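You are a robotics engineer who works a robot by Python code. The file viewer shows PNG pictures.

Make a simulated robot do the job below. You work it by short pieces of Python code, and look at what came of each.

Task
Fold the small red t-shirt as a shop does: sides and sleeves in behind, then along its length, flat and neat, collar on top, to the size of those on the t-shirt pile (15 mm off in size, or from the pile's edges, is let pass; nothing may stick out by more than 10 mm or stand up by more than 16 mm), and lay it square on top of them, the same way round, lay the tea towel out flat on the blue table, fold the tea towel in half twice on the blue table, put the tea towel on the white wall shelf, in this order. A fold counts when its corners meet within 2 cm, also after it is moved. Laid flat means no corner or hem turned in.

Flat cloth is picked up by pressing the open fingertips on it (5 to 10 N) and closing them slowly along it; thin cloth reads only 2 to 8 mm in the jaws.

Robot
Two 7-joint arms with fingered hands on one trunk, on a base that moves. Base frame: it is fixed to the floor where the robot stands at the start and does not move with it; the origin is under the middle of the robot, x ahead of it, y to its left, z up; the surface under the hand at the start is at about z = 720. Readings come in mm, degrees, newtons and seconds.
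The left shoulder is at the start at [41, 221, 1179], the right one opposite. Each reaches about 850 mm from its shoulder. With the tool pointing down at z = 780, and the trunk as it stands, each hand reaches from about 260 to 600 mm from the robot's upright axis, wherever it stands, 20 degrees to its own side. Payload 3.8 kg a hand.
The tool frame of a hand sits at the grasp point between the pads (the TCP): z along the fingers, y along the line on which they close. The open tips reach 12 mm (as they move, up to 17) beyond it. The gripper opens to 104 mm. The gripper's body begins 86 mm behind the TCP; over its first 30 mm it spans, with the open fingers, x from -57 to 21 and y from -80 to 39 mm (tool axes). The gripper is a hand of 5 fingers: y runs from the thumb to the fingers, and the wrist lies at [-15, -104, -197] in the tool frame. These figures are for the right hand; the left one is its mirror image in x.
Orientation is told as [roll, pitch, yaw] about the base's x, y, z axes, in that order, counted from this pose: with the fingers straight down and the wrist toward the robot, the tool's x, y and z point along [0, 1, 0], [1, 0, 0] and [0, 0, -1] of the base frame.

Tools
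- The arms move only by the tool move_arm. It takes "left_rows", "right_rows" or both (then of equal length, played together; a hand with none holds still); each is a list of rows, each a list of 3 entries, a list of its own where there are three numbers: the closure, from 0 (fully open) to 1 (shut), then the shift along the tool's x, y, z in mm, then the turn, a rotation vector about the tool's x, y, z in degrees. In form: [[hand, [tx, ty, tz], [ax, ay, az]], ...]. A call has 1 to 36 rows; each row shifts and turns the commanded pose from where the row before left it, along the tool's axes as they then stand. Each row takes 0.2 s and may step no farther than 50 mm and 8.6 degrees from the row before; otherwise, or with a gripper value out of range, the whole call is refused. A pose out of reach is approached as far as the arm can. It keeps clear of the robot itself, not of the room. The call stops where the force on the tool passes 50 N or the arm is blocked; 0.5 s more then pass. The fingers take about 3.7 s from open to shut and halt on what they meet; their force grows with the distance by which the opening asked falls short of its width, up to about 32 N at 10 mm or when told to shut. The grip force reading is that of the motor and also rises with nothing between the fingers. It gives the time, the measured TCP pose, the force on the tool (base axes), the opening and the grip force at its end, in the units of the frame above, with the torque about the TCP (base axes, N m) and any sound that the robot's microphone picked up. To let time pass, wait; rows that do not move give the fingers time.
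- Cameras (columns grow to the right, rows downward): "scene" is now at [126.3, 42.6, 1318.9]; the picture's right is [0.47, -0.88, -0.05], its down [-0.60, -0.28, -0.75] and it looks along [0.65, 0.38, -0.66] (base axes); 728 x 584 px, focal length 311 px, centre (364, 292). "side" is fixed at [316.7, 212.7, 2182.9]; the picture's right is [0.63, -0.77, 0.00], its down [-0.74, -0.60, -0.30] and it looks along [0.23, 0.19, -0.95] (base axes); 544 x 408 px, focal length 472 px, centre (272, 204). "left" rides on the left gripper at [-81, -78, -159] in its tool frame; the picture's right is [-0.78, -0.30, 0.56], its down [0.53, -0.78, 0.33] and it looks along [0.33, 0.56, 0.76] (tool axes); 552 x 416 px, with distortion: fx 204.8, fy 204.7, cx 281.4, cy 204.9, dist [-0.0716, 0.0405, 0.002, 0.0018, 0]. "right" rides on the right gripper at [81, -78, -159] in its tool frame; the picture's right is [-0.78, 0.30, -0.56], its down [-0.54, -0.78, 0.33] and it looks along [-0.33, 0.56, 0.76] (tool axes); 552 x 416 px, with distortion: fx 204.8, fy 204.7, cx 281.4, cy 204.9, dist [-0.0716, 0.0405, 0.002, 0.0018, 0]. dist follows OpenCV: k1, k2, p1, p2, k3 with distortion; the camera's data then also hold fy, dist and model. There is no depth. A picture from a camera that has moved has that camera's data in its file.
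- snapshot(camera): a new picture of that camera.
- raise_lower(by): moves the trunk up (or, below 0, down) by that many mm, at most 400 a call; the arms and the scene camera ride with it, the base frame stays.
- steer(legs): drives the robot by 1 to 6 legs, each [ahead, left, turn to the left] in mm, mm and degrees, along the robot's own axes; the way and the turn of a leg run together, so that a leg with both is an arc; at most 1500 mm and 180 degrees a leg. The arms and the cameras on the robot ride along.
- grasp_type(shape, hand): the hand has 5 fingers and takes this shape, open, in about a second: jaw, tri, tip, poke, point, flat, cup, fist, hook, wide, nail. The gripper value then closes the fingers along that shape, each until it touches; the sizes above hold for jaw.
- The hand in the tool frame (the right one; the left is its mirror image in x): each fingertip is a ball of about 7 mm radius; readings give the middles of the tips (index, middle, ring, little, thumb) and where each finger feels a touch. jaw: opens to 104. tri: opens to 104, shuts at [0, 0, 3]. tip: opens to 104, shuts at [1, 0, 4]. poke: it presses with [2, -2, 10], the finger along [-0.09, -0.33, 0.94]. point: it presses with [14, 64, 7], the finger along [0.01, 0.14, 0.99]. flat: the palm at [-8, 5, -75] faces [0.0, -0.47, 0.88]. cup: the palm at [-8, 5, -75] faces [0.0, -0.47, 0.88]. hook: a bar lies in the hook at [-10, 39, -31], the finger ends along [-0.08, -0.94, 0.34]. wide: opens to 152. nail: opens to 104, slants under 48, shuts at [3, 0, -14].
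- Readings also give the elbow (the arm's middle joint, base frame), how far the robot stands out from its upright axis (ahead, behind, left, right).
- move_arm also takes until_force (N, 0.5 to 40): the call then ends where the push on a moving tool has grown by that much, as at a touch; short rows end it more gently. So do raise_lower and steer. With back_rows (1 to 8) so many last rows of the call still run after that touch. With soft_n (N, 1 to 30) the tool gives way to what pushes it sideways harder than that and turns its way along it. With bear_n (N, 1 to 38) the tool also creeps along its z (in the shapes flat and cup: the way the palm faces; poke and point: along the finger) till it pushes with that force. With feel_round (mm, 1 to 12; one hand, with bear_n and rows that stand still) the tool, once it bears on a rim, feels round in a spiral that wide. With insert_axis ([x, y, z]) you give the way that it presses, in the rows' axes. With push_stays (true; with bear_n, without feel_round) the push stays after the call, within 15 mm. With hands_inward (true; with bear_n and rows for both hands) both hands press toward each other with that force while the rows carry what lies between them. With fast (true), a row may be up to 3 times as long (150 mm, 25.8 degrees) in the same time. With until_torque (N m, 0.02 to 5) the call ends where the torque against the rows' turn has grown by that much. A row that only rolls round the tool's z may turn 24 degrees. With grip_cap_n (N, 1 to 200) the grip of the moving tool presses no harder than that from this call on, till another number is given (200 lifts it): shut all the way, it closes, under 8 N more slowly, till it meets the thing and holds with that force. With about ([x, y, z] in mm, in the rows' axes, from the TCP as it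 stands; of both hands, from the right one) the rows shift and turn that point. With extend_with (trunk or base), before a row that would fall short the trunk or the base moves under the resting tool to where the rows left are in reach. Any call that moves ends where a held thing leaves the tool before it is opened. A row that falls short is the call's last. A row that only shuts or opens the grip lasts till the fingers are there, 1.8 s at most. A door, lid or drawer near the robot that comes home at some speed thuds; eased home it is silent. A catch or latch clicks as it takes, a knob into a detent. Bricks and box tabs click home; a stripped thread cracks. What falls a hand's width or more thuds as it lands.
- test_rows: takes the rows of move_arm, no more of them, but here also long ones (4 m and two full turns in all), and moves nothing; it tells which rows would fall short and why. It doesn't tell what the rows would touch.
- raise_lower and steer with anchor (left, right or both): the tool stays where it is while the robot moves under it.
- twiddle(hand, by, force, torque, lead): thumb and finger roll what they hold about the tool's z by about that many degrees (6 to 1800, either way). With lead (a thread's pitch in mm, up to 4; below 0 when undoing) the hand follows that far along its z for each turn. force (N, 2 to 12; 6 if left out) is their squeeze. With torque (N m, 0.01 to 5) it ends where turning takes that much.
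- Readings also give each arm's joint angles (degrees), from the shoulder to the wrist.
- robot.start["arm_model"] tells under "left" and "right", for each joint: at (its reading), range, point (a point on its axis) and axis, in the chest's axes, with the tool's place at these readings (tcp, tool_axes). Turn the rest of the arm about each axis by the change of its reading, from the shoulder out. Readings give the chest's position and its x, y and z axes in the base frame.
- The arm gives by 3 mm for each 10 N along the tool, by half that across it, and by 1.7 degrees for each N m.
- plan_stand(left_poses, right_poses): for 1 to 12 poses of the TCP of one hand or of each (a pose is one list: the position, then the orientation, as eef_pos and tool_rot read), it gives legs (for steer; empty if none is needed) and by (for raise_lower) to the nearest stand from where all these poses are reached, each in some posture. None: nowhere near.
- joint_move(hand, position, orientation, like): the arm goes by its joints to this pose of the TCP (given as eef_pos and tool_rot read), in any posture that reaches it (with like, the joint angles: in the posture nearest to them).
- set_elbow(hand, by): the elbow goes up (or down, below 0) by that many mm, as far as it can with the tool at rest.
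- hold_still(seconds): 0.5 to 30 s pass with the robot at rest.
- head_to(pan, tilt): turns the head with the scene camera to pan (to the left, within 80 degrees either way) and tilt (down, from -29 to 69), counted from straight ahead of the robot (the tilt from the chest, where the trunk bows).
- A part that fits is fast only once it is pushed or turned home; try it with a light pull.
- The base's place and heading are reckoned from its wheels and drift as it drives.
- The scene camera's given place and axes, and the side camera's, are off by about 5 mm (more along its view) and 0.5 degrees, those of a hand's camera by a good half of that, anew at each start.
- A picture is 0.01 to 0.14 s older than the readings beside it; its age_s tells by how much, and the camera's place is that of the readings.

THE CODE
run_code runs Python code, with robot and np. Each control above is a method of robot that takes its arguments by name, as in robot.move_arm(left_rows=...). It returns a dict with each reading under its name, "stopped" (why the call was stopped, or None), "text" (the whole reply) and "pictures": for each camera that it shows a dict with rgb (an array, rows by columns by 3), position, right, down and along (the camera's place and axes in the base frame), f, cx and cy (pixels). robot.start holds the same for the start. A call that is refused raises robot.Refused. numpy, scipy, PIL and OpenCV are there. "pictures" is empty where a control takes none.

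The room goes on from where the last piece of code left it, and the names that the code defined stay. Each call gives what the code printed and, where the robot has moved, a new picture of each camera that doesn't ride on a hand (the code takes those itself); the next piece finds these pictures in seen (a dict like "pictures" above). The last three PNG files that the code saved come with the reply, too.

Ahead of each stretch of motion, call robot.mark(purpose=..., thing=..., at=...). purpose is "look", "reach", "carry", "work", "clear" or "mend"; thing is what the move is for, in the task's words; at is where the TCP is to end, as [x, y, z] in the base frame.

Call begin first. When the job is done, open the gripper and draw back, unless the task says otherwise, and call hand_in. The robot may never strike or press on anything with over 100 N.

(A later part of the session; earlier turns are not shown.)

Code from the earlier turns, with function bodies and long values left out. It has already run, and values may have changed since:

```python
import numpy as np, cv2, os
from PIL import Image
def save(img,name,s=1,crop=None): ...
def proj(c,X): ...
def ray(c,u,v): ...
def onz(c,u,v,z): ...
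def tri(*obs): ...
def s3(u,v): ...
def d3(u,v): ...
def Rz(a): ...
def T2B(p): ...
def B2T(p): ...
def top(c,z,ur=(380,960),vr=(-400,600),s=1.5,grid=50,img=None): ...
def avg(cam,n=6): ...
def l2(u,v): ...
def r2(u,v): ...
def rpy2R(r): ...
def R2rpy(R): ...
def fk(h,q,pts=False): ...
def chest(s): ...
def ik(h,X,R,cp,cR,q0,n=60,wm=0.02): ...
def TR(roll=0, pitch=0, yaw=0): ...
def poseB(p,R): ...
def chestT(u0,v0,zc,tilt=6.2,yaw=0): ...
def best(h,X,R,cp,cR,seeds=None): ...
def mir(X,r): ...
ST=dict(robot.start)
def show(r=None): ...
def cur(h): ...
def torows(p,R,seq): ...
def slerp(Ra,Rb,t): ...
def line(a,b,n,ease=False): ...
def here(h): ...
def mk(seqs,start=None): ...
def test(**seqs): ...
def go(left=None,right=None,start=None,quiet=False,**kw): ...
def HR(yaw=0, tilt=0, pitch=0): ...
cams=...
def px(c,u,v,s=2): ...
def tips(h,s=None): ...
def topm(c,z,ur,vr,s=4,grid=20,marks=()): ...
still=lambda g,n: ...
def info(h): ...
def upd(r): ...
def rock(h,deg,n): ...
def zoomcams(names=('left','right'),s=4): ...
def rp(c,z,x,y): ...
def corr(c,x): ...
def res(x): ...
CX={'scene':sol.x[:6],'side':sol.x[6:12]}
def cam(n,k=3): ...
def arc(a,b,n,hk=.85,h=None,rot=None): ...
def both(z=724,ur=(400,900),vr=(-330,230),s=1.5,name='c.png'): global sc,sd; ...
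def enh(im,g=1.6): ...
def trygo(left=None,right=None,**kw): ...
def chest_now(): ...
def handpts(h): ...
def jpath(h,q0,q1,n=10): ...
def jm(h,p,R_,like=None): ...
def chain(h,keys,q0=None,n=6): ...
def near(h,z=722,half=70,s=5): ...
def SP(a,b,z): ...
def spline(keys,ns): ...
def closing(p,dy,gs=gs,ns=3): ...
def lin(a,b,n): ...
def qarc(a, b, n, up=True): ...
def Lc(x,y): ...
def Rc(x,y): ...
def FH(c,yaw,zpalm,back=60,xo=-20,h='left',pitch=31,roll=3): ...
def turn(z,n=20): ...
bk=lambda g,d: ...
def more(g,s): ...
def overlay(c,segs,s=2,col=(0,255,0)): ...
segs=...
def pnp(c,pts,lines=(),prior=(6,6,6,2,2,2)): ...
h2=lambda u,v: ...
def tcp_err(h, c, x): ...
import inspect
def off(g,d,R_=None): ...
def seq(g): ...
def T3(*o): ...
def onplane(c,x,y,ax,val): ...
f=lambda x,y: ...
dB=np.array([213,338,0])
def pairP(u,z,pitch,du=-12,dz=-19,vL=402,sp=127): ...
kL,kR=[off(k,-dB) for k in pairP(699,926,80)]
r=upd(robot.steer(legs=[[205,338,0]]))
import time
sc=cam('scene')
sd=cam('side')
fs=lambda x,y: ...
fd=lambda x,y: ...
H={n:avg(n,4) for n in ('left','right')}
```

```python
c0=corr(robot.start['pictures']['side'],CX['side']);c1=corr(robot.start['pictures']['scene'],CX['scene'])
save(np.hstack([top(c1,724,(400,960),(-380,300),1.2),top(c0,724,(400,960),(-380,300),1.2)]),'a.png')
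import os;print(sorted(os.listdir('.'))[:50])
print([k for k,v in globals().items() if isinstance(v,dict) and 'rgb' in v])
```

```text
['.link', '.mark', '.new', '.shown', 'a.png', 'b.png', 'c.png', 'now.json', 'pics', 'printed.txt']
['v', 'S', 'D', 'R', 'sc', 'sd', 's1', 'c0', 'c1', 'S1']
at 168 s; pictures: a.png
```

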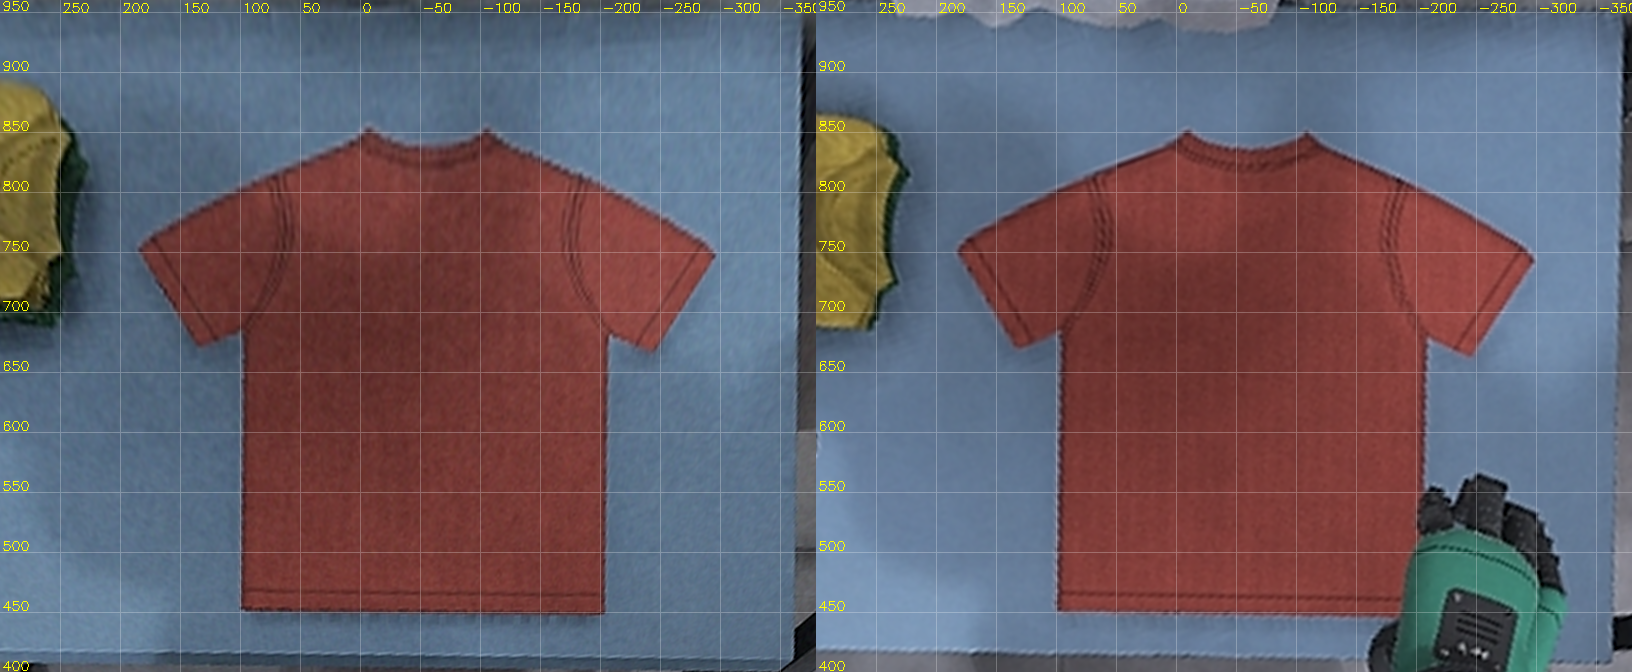

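```python
fl=sorted(os.listdir('pics'));print(len(fl),fl[:10],fl[-10:])
```

```text
1370 ['000_left.json', '000_left.png', '000_right.json', '000_right.png', '000_scene.json', '000_scene.png', '000_side.json', '000_side.png', '001_scene.json', '001_scene.png'] ['741_scene.json', '741_scene.png', '742_scene.json', '742_scene.png', '743_side.json', '743_side.png', '744_side.json', '744_side.png', '745_side.json', '745_side.png']
at 168 s; pictures: none, as the robot has not moved
```

```python
sf=[f for f in fl if f.endswith('_side.png')]
ims=[];last=None;nm=[]
for f in sf:
    im=np.array(Image.open('pics/'+f).convert('RGB'))[190:400,230:470]
    if last is None or np.abs(cv2.GaussianBlur(im,(0,0),2).astype(float)-last).max()>60:
        last=cv2.GaussianBlur(im,(0,0),2).astype(float);im=im.copy();cv2.putText(im,f[:3],(2,14),0,.5,(255,255,0),1);ims.append(im);nm.append(f)
print(len(ims))
while len(ims)%7: ims.append(np.zeros_like(ims[0]))
sheet=np.vstack([np.hstack(ims[i:i+7]) for i in range(0,len(ims),7)])
save(sheet,'a.png')
```

```text
35
at 168 s; pictures: a.png
```

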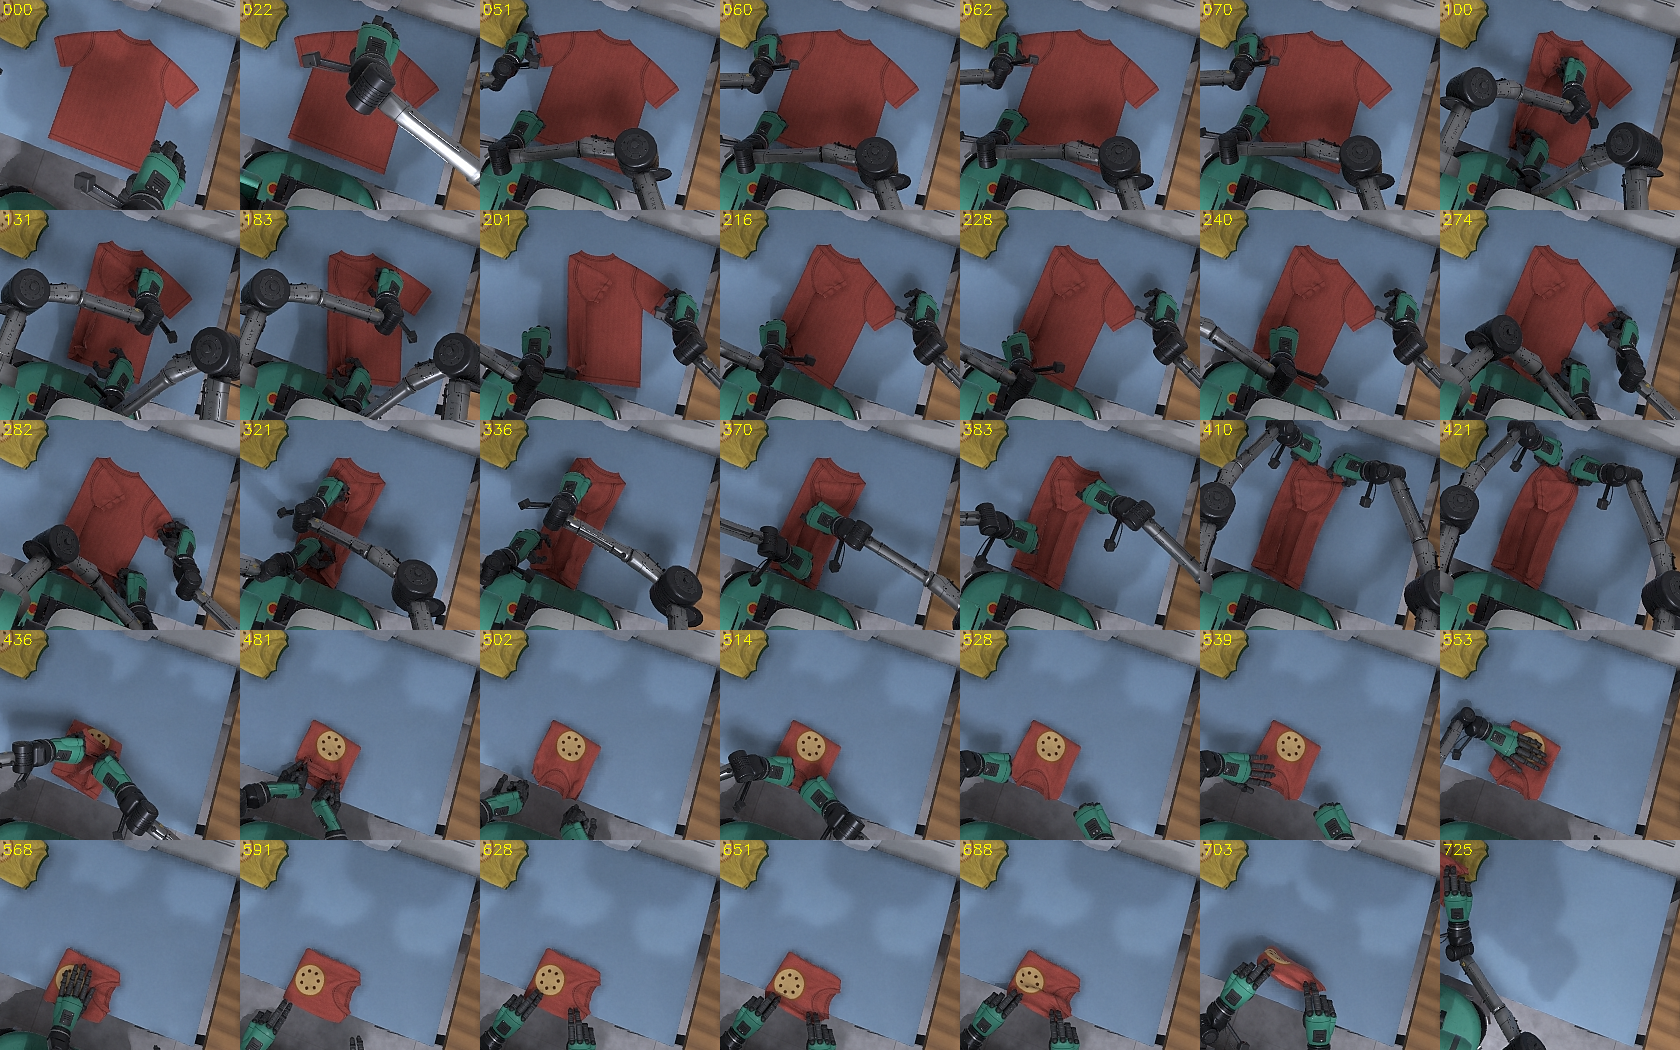

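```python
print([f for f in fl if f.endswith('png') and 405<int(f[:3])<425])
print([f for f in fl if f.endswith('png') and 700<int(f[:3])<730])
im=np.array(Image.open('pics/421_side.png').convert('RGB'))
sc_=[f for f in fl if f.endswith('scene.png') and 400<int(f[:3])<420]
im2=np.array(Image.open('pics/'+sc_[-1]).convert('RGB'))
save(enh(im),'a.png',5,(260,200,420,380));save(enh(im2),'b.png',2)
```

```text
['406_left.png', '407_right.png', '408_right.png', '409_right.png', '410_scene.png', '410_side.png', '412_left.png', '413_left.png', '414_left.png', '415_right.png', '416_right.png', '417_right.png', '418_scene.png', '419_scene.png', '420_scene.png', '421_side.png', '422_side.png', '423_side.png', '424_scene.png', '424_side.png']
['701_right.png', '702_right.png', '703_scene.png', '703_side.png', '704_scene.png', '705_scene.png', '706_scene.png', '707_side.png', '708_side.png', '709_side.png', '713_scene.png', '713_side.png', '717_left.png', '718_left.png', '719_left.png', '720_left.png', '721_right.png', '722_right.png', '723_right.png', '724_right.png', '725_scene.png', '725_side.png', '726_scene.png', '727_scene.png', '728_scene.png', '729_side.png']
at 168 s; pictures: a.png, b.png
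```

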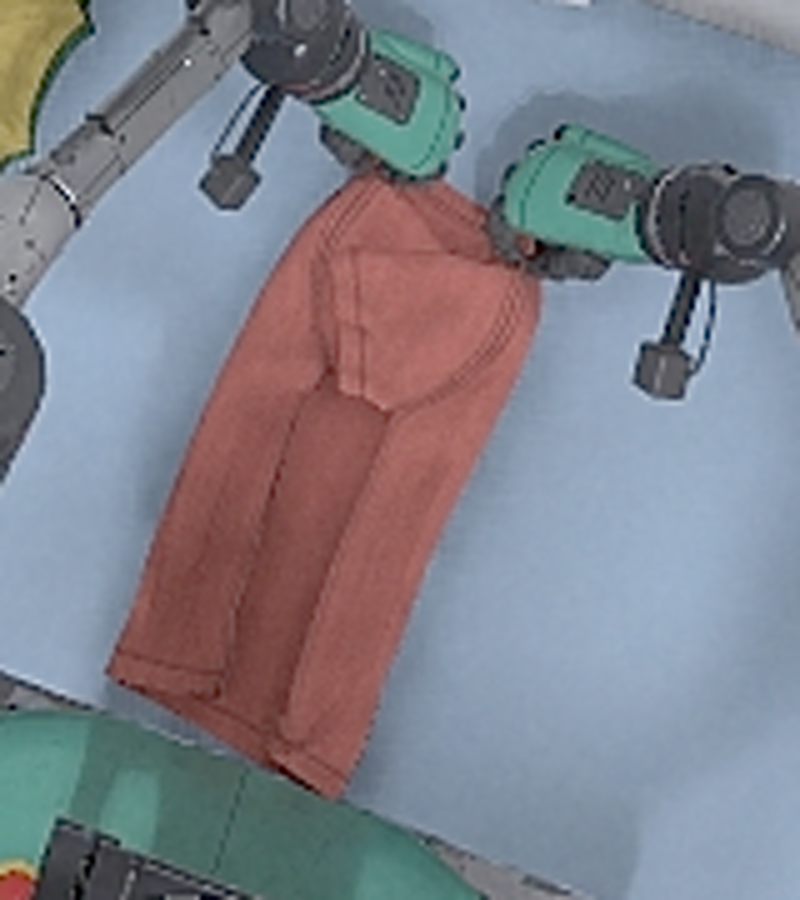

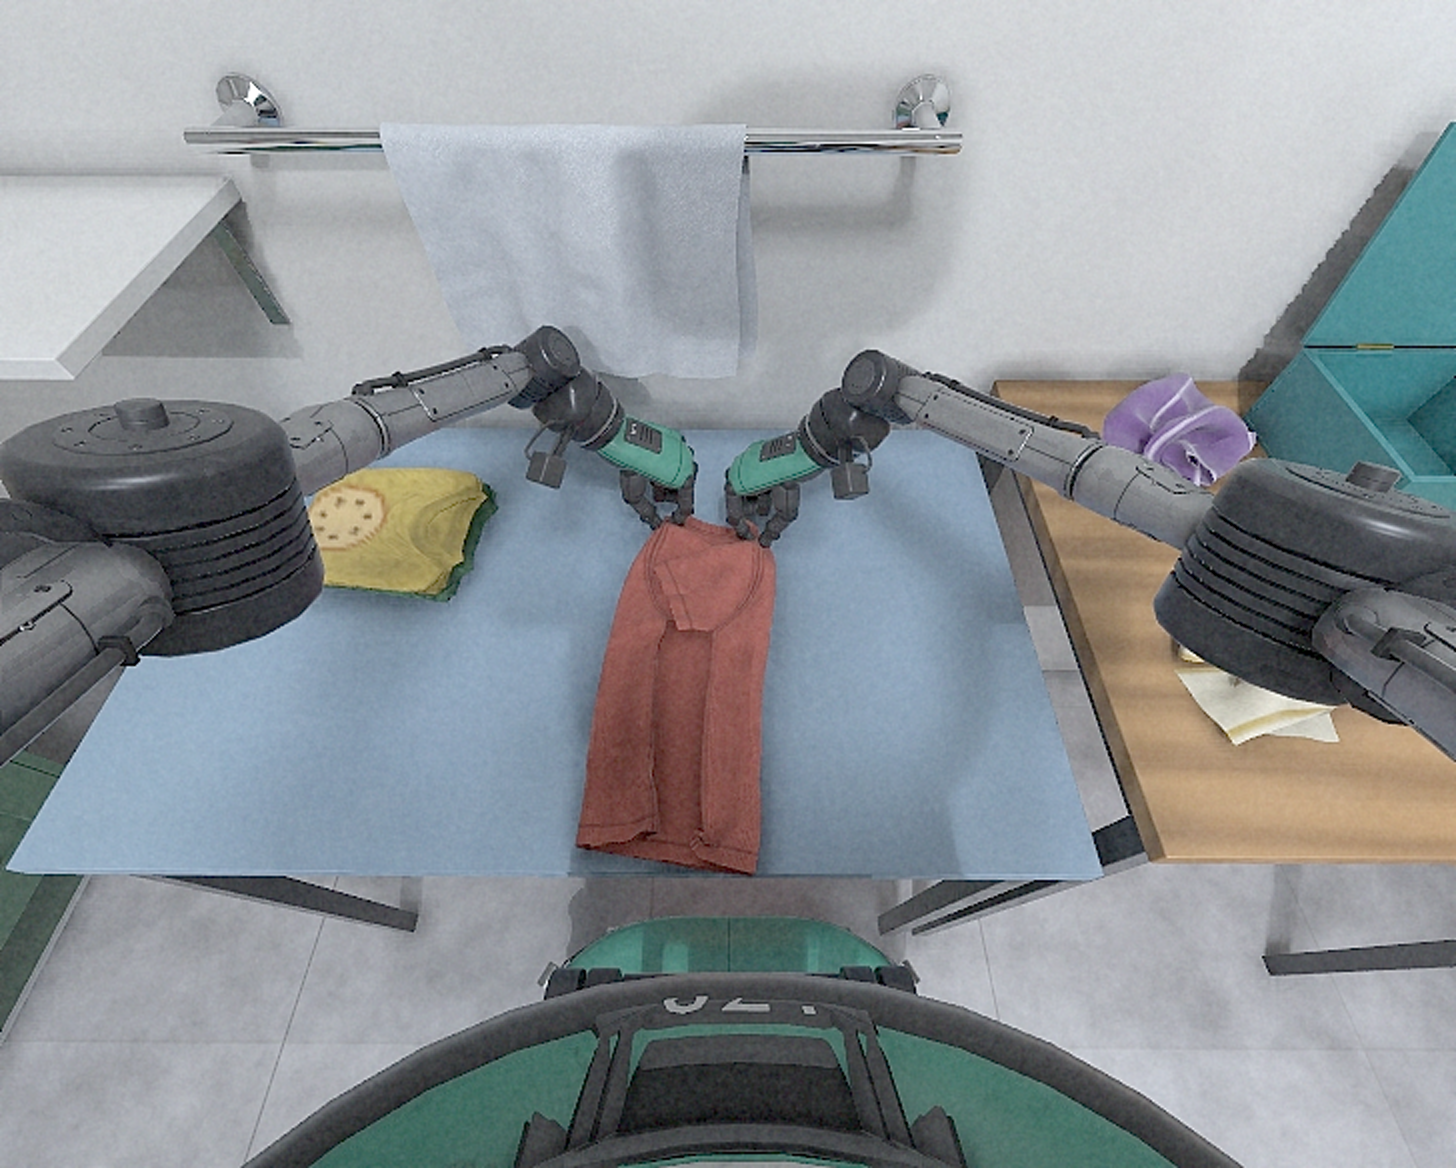

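```python
ld=lambda f:np.array(Image.open('pics/'+f).convert('RGB'))
print([f for f in fl if f.endswith('png') and 686<int(f[:3])<703])
a=ld('702_right.png');b=ld([f for f in fl if f.endswith('left.png') and 690<int(f[:3])<703][-1])
save(np.hstack([cv2.resize(enh(H0,1.5)[y0:y1,x0:x1],None,fx=5,fy=5,interpolation=cv2.INTER_CUBIC) for H0,(x0,y0,x1,y1) in ((b,(350,296,552,416)),(a,(30,296,130,416)))]),'a.png')
save(enh(H['right']['rgb'],1.4),'b.png',5,(180,220,340,416))
print(open('pics/702_right.json').read())
```

```text
['687_right.png', '688_scene.png', '688_side.png', '691_left.png', '692_left.png', '693_left.png', '694_left.png', '695_left.png', '696_left.png', '697_right.png', '698_right.png', '699_right.png', '700_right.png', '701_right.png', '702_right.png']
{"position": [282.2, 44.7, 872.3], "right": [0.1867, -0.856, 0.482], "down": [0.3596, -0.3971, -0.8444], "along": [0.9143, 0.3311, 0.2337], "f": 204.8, "cx": 281.4, "cy": 204.9, "fy": 204.7, "dist": [-0.0716, 0.0405, 0.002, 0.0018, 0], "model": "radial", "age_s": 0.028}
at 168 s; pictures: a.png, b.png
```

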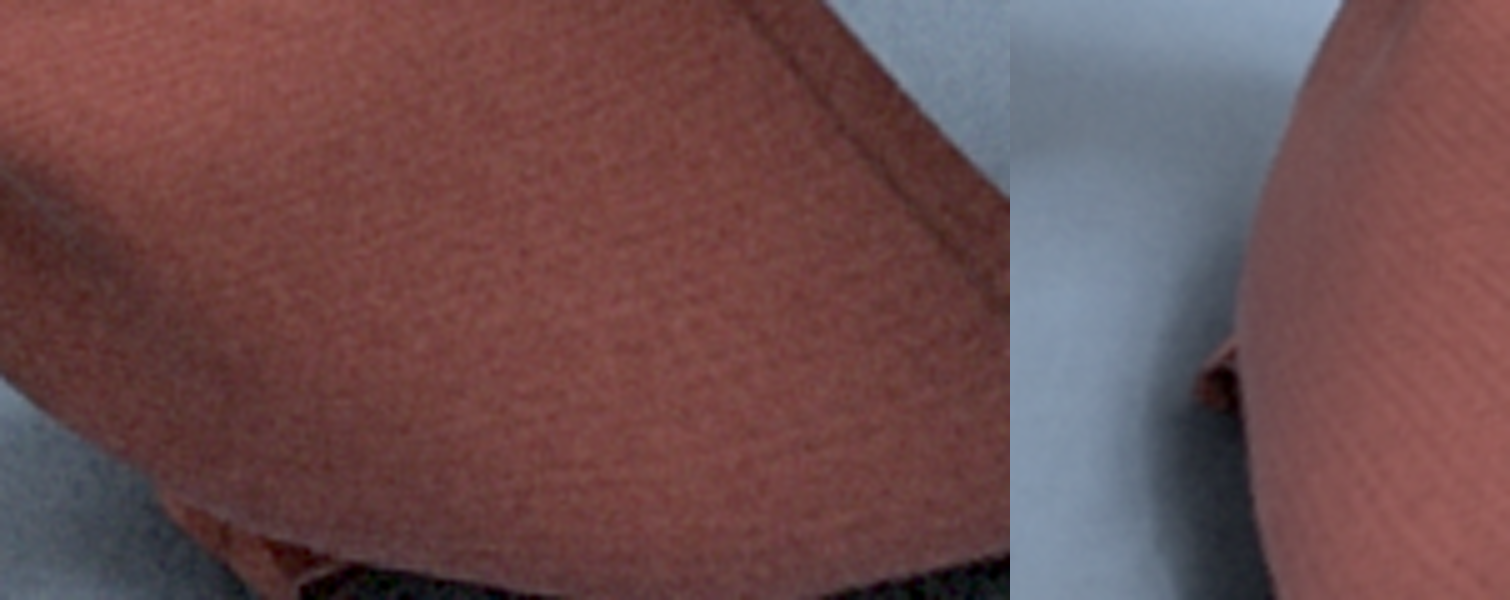

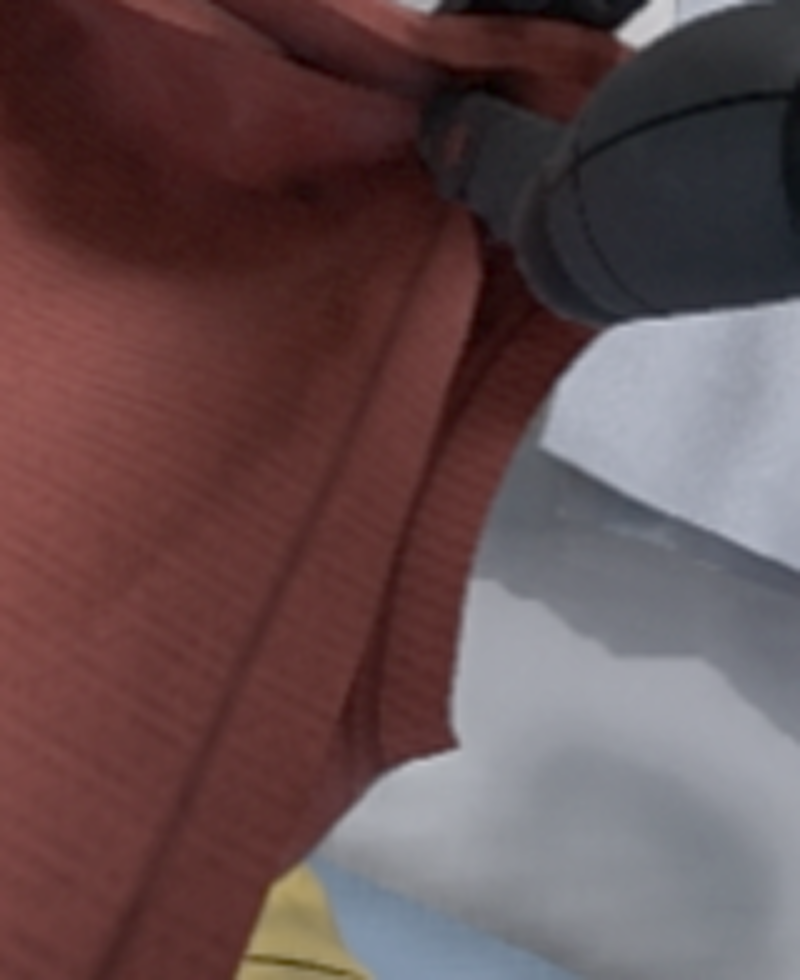

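```python
import linecache
ks=[k for k in linecache.cache if not k.startswith('/')]
print(len(ks),ks[:5],go.__code__.co_filename)
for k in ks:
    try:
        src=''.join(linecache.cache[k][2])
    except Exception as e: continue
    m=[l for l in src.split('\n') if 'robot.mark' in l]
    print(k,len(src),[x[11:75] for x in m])
```

```text
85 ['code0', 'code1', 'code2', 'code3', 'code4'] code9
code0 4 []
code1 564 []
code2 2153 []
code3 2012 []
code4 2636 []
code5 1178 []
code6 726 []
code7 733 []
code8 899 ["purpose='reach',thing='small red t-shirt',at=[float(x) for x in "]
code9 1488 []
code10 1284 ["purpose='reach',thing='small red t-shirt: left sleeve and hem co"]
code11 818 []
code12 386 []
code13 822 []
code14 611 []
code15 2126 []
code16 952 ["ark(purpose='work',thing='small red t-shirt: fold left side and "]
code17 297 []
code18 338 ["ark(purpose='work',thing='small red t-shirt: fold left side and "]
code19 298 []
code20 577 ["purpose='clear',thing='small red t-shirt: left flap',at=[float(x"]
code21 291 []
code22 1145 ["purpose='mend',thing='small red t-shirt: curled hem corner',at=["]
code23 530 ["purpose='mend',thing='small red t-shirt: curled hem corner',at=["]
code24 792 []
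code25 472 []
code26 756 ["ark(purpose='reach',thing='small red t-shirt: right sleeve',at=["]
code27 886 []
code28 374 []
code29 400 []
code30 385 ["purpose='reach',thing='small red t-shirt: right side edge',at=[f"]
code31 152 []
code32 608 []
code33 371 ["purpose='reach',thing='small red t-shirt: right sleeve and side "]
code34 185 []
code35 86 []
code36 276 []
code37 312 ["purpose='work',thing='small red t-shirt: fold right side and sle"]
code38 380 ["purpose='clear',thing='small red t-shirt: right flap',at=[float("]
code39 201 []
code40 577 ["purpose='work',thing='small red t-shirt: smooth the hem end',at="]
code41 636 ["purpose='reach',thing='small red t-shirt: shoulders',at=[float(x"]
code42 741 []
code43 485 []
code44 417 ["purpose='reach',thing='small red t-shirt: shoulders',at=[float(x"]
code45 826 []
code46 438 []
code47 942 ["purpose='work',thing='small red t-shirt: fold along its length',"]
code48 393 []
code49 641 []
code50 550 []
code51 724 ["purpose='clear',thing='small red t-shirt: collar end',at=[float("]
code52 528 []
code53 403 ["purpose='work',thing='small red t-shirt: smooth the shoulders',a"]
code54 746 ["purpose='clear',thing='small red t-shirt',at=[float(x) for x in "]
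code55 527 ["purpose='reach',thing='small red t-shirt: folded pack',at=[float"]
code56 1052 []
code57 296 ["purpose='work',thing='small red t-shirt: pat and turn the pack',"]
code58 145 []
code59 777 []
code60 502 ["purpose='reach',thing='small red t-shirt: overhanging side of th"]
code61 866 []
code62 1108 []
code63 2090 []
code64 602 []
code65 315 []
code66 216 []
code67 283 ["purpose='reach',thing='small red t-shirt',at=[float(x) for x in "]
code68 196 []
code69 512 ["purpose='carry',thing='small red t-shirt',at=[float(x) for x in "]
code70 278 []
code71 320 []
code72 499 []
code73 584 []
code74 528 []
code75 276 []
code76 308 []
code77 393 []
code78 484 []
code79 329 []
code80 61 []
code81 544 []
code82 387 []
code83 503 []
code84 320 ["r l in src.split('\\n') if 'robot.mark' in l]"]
at 168 s; pictures: none, as the robot has not moved
```

```python
def base():
    x,y,h=ST['robot x, y, heading'];p=B2T([x,y,0]);return np.array([p[0],p[1],h-19.3])
def asif(pose,bn,b0=None):
    # pose that is, from the present stand, what `pose` is from stand bn
    b0=base() if b0 is None else b0;Q=Rz(np.radians(b0[2]-bn[2]))
    return (Q@(np.array(pose[0],float)-[bn[0],bn[1],0])+[b0[0],b0[1],0],Q@pose[1],pose[2])
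def leg(bn):
    b=base();d=Rz(np.radians(-b[2]))@np.r_[np.array(bn[:2])-b[:2],0];return [float(round(d[0])),float(round(d[1])),float(round(bn[2]-b[2],1))]
def tst(**ks):
    sq={h:sum([line(a,b,max(1,min(4,34//len(k)))) for a,b in zip([here(h)]+k[:-1],k)],[]) for h,k in ks.items()}
    t=robot.test_rows(**mk(sq))['text'];return '\n'.join(l for l in t.split('\n') if 'fingertips' not in l)[:420]
def pair(c,z,ax,yaw,pitch,toe=21.5,sp=127,dz=-19):
    e=np.array([np.cos(np.radians(ax)),np.sin(np.radians(ax)),0]);c=np.r_[c,z]
    return (c+e*sp/2,HR(yaw-toe,0,pitch),1),(c-e*sp/2+[0,0,dz],HR(yaw+toe,0,pitch),1)
print(base())
up=pair([630,345],1048,85,0,72)
for bn,yw in [((160,300,-50),-72),((160,260,-50),-72),((150,260,-55),-78),((120,230,-45),-70)]:
    ks=[up]+[[asif(p,bn) for p in k] for k in (pair([515,-270],1040,0,yw,68),pair([515,-140],900,0,yw,62),pair([515,10],742,0,yw,52))]
    print(bn,yw,tst(left=[k[0] for k in ks],right=[k[1] for k in ks]))
```

```text
[160.02142588 324.12619959   0.5       ]
(160, 300, -50) -72 every row is in reach
(160, 260, -50) -72 right hand would fall short: row 16 (row 16: the arm would meet the robot's body; short by 36.0 mm and 1.0 degrees; the last pose is in reach with the trunk moved by -100.0 mm; with extend_with the robot looks for a place from which the rows are in reach)
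(150, 260, -55) -78 right hand would fall short: row 16 (row 16: the arm would meet the robot's body; short by 42.0 mm and 2.0 degrees; the last pose is in reach with the trunk moved by -100.0 mm; with extend_with the robot looks for a place from which the rows are in reach)
(120, 230, -45) -70 right hand would fall short: row 16 (row 16: the arm would meet the robot's body; short by 36.0 mm and 1.0 degrees; the last pose is in reach with the trunk moved by -100.0 mm; with extend_with the robot looks for a place from which the rows are in reach)
at 168 s; pictures: scene, side
```

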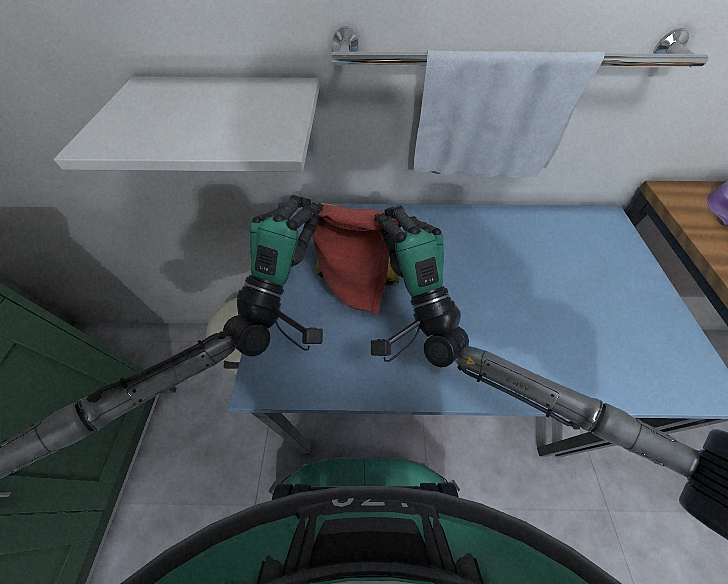

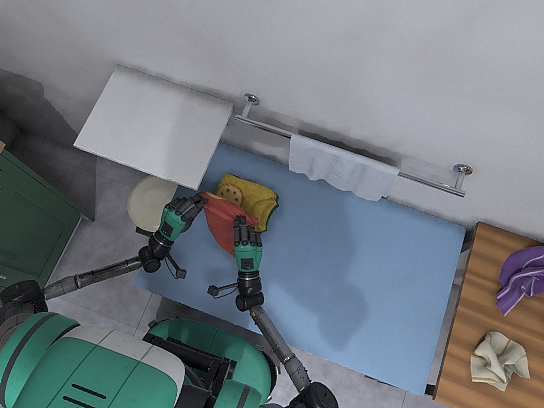

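```python
robot.mark(purpose='mend',thing='small red t-shirt: far side fell open, lay it down to refold',at=[float(x) for x in T2B([578,10,742])])
k1=pair([645,350],945,85,0,78);k2=pair([615,342],1050,85,0,70)
r=trygo(spline([here('left'),k1[0],k2[0]],[5,7]),spline([here('right'),k1[1],k2[1]],[5,7]))
time.sleep(2)
sc=cam('scene');sd=cam('side')
save(np.hstack([cv2.resize(enh(sc['rgb'])[160:360,270:450],None,fx=4,fy=4,interpolation=cv2.INTER_CUBIC),cv2.resize(enh(sd['rgb'])[130:330,130:310],None,fx=4,fy=4,interpolation=cv2.INTER_CUBIC)]),'c.png')
```

```text
t 170.9 stopped None
  left T [ 619.9  404.2 1049.9] rpyT [ -0.2 -69.9 -21.5] F [ 0.6 -3.2  0.7] w 3.1 gf 32.1 q [ 14.  56. -43. 139. 116.  40. -80.] elb [ 244.  777. 1003.]
  right T [ 609.3  278.  1031.1] rpyT [  0.  -70.3  21.4] F [-0.1  0.8 -0.6] w 1.2 gf 32.2 q [ 11.  48. -46. 137. -70. -41.  96.] elb [ 242. -100.  973.]
at 172 s; pictures: scene, side, c.png
```

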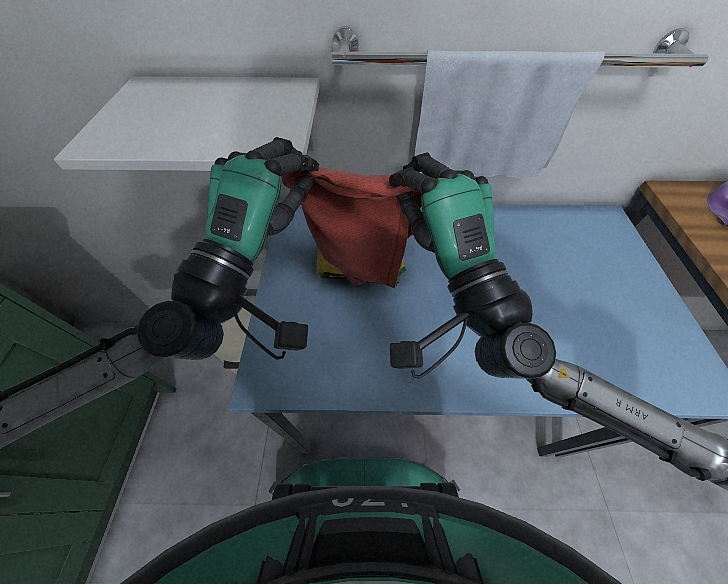

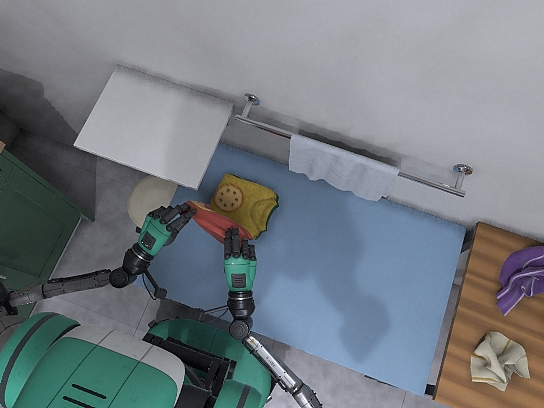

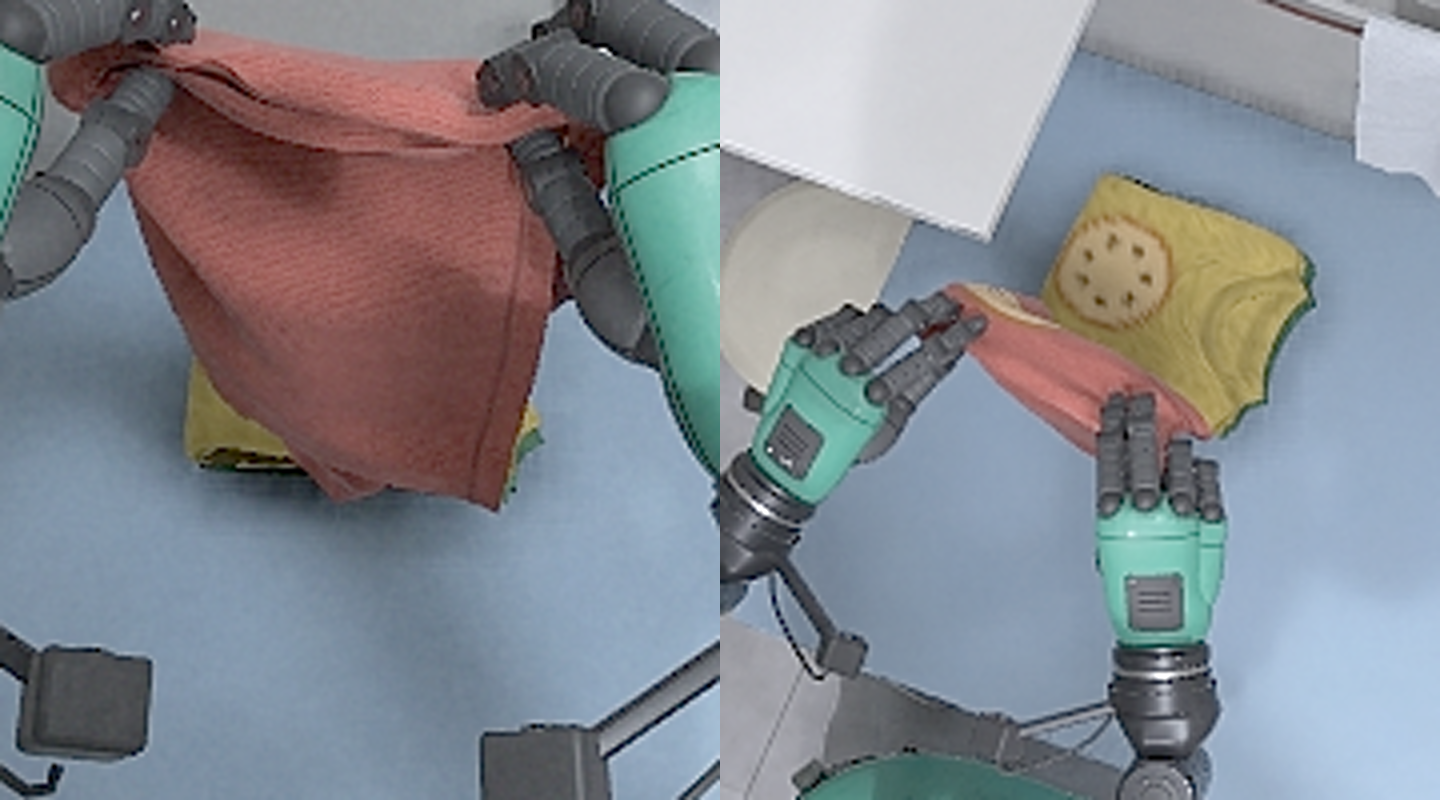

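```python
print([onplane(sc,356,285,0,u).round() for u in (610,630,650)],[onplane(sc,394,287,0,u).round() for u in (590,610)])
print(leg((160,300,-50)))
r=upd(robot.steer(legs=[leg((160,300,-50))]));show();print(base())
yw=-72
ks=[pair([512,-255],1025,4,yw,68),pair([514,-140],915,2,yw,63),pair([515,-30],800,0,yw,56),pair([515,10],752,0,yw,52)]
print(tst(left=[k[0] for k in ks],right=[k[1] for k in ks]))
sc=cam('scene');save(overlay(sc,segs),'a.png')
```

```text
[array([610., 338., 830.]), array([630., 339., 801.]), array([650., 340., 773.])] [array([590., 272., 853.]), array([610., 269., 824.])]
[0.0, -24.0, -50.5]
t 175.0 stopped None
  left T [ 501.8   -2.3 1049.9] rpyT [ -0.2 -70.  -72.2] F [-2.1 -2.3  0.6] w 2.7 gf 32.3 q [ 14.  56. -43. 139. 116.  40. -80.] elb [ 552.  525. 1002.]
  right T [ 397.3  -73.4 1031.4] rpyT [  0.1 -70.4 -29.4] F [ 0.6  0.8 -0.1] w 0.0 gf 31.8 q [ 11.  48. -46. 137. -70. -41.  97.] elb [-127.  -28.  972.]
[155.07656018 302.44191258 -50.5       ]
every row is in reach
at 176 s; pictures: scene, side, a.png
```

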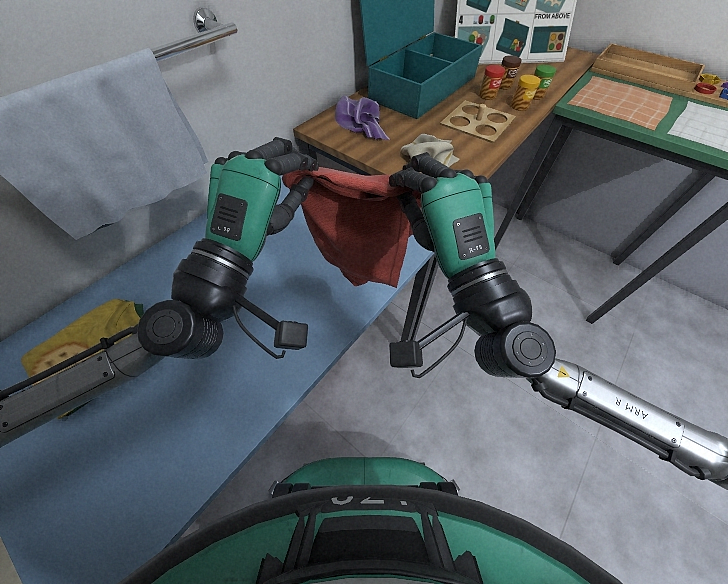

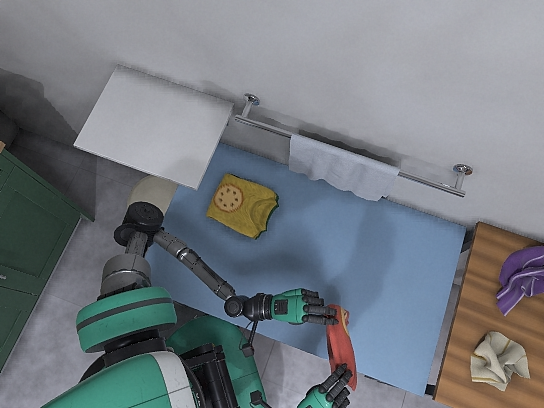

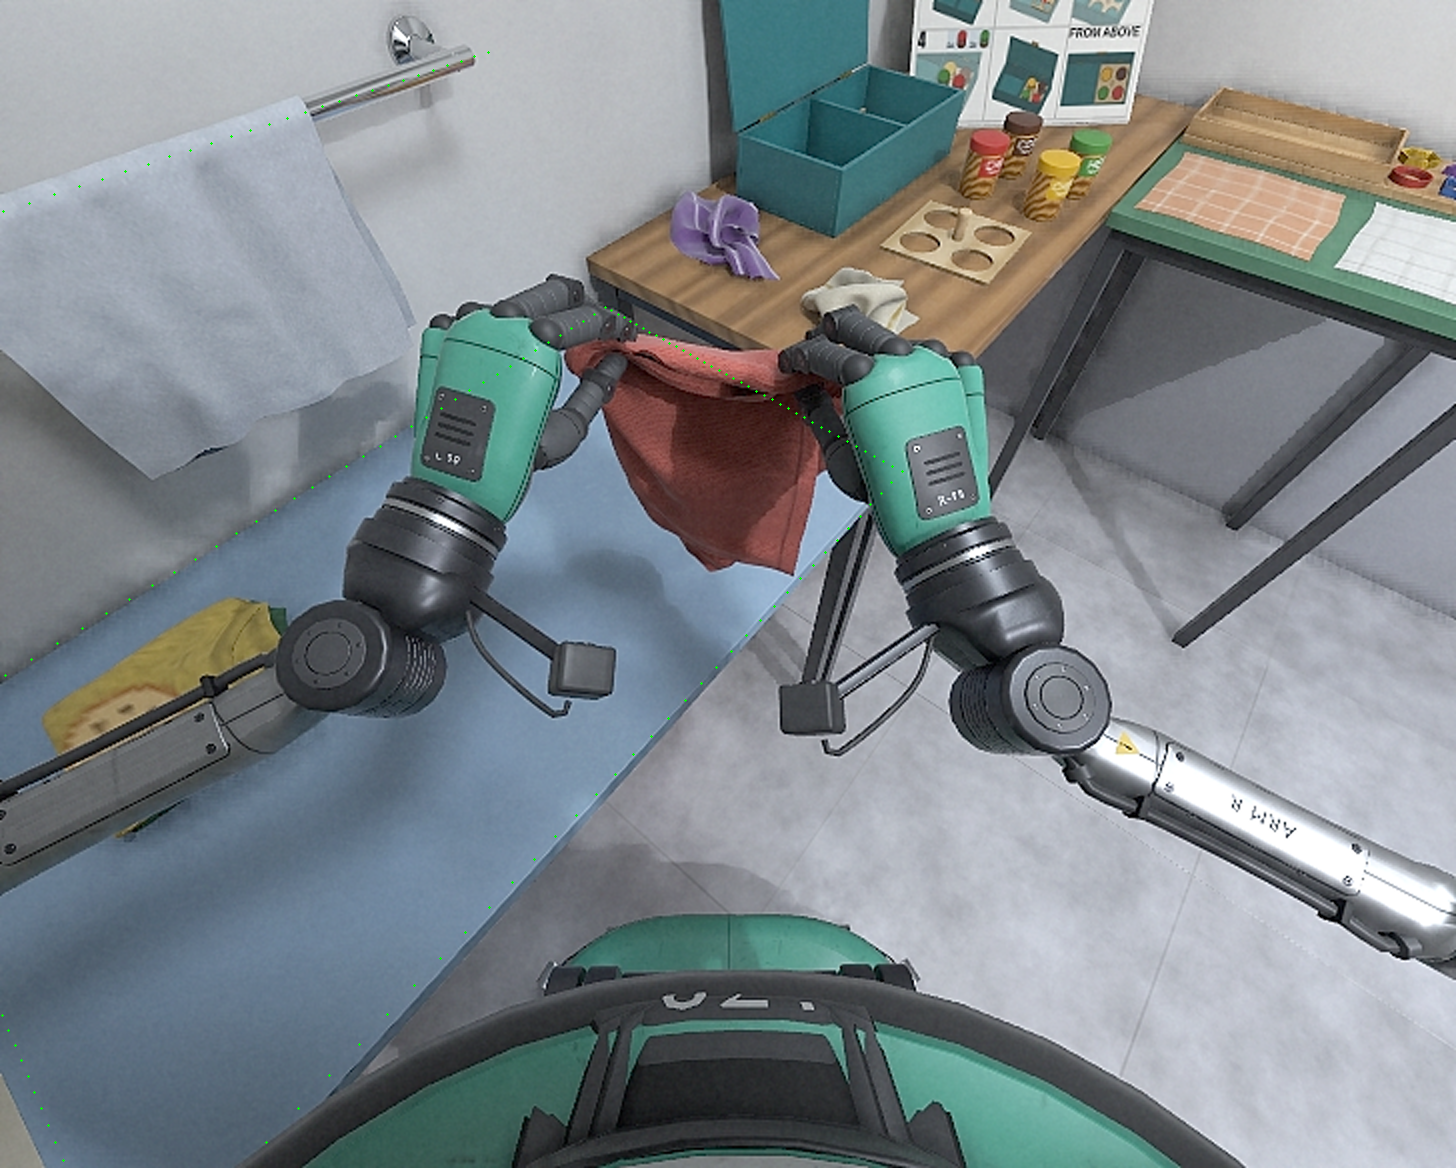

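```python
ks=[pair([505,-170],1040,14,-65,69),pair([516,-245],1000,3,yw,67),pair([517,-140],895,0,yw,62),pair([517,-35],792,0,yw,56),pair([517,10],756,0,yw,52)]
ns=[5,5,6,6,4]
r=trygo(spline([here('left')]+[k[0] for k in ks],ns),spline([here('right')]+[k[1] for k in ks],ns))
H=cams();both(728,(380,760),(-340,100),1.8)
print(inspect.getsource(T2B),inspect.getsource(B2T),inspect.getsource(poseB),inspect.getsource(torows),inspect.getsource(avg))
```

```text
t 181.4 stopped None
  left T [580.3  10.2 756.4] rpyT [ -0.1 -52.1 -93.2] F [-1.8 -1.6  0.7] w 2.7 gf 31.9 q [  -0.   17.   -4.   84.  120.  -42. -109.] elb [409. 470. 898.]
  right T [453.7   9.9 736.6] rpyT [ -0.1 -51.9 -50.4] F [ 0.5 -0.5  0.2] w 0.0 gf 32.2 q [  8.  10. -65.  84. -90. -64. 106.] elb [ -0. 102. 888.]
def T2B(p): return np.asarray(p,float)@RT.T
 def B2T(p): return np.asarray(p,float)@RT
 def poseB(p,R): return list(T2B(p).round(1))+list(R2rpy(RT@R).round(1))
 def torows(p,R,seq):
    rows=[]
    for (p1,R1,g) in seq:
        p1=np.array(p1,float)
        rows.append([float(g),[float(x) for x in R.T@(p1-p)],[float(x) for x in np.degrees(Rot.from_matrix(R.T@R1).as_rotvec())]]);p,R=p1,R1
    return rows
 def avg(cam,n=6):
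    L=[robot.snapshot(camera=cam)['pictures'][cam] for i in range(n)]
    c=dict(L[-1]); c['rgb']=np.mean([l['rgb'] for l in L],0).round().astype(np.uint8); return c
at 181 s; pictures: scene, side, a.png, b.png, c.png
```

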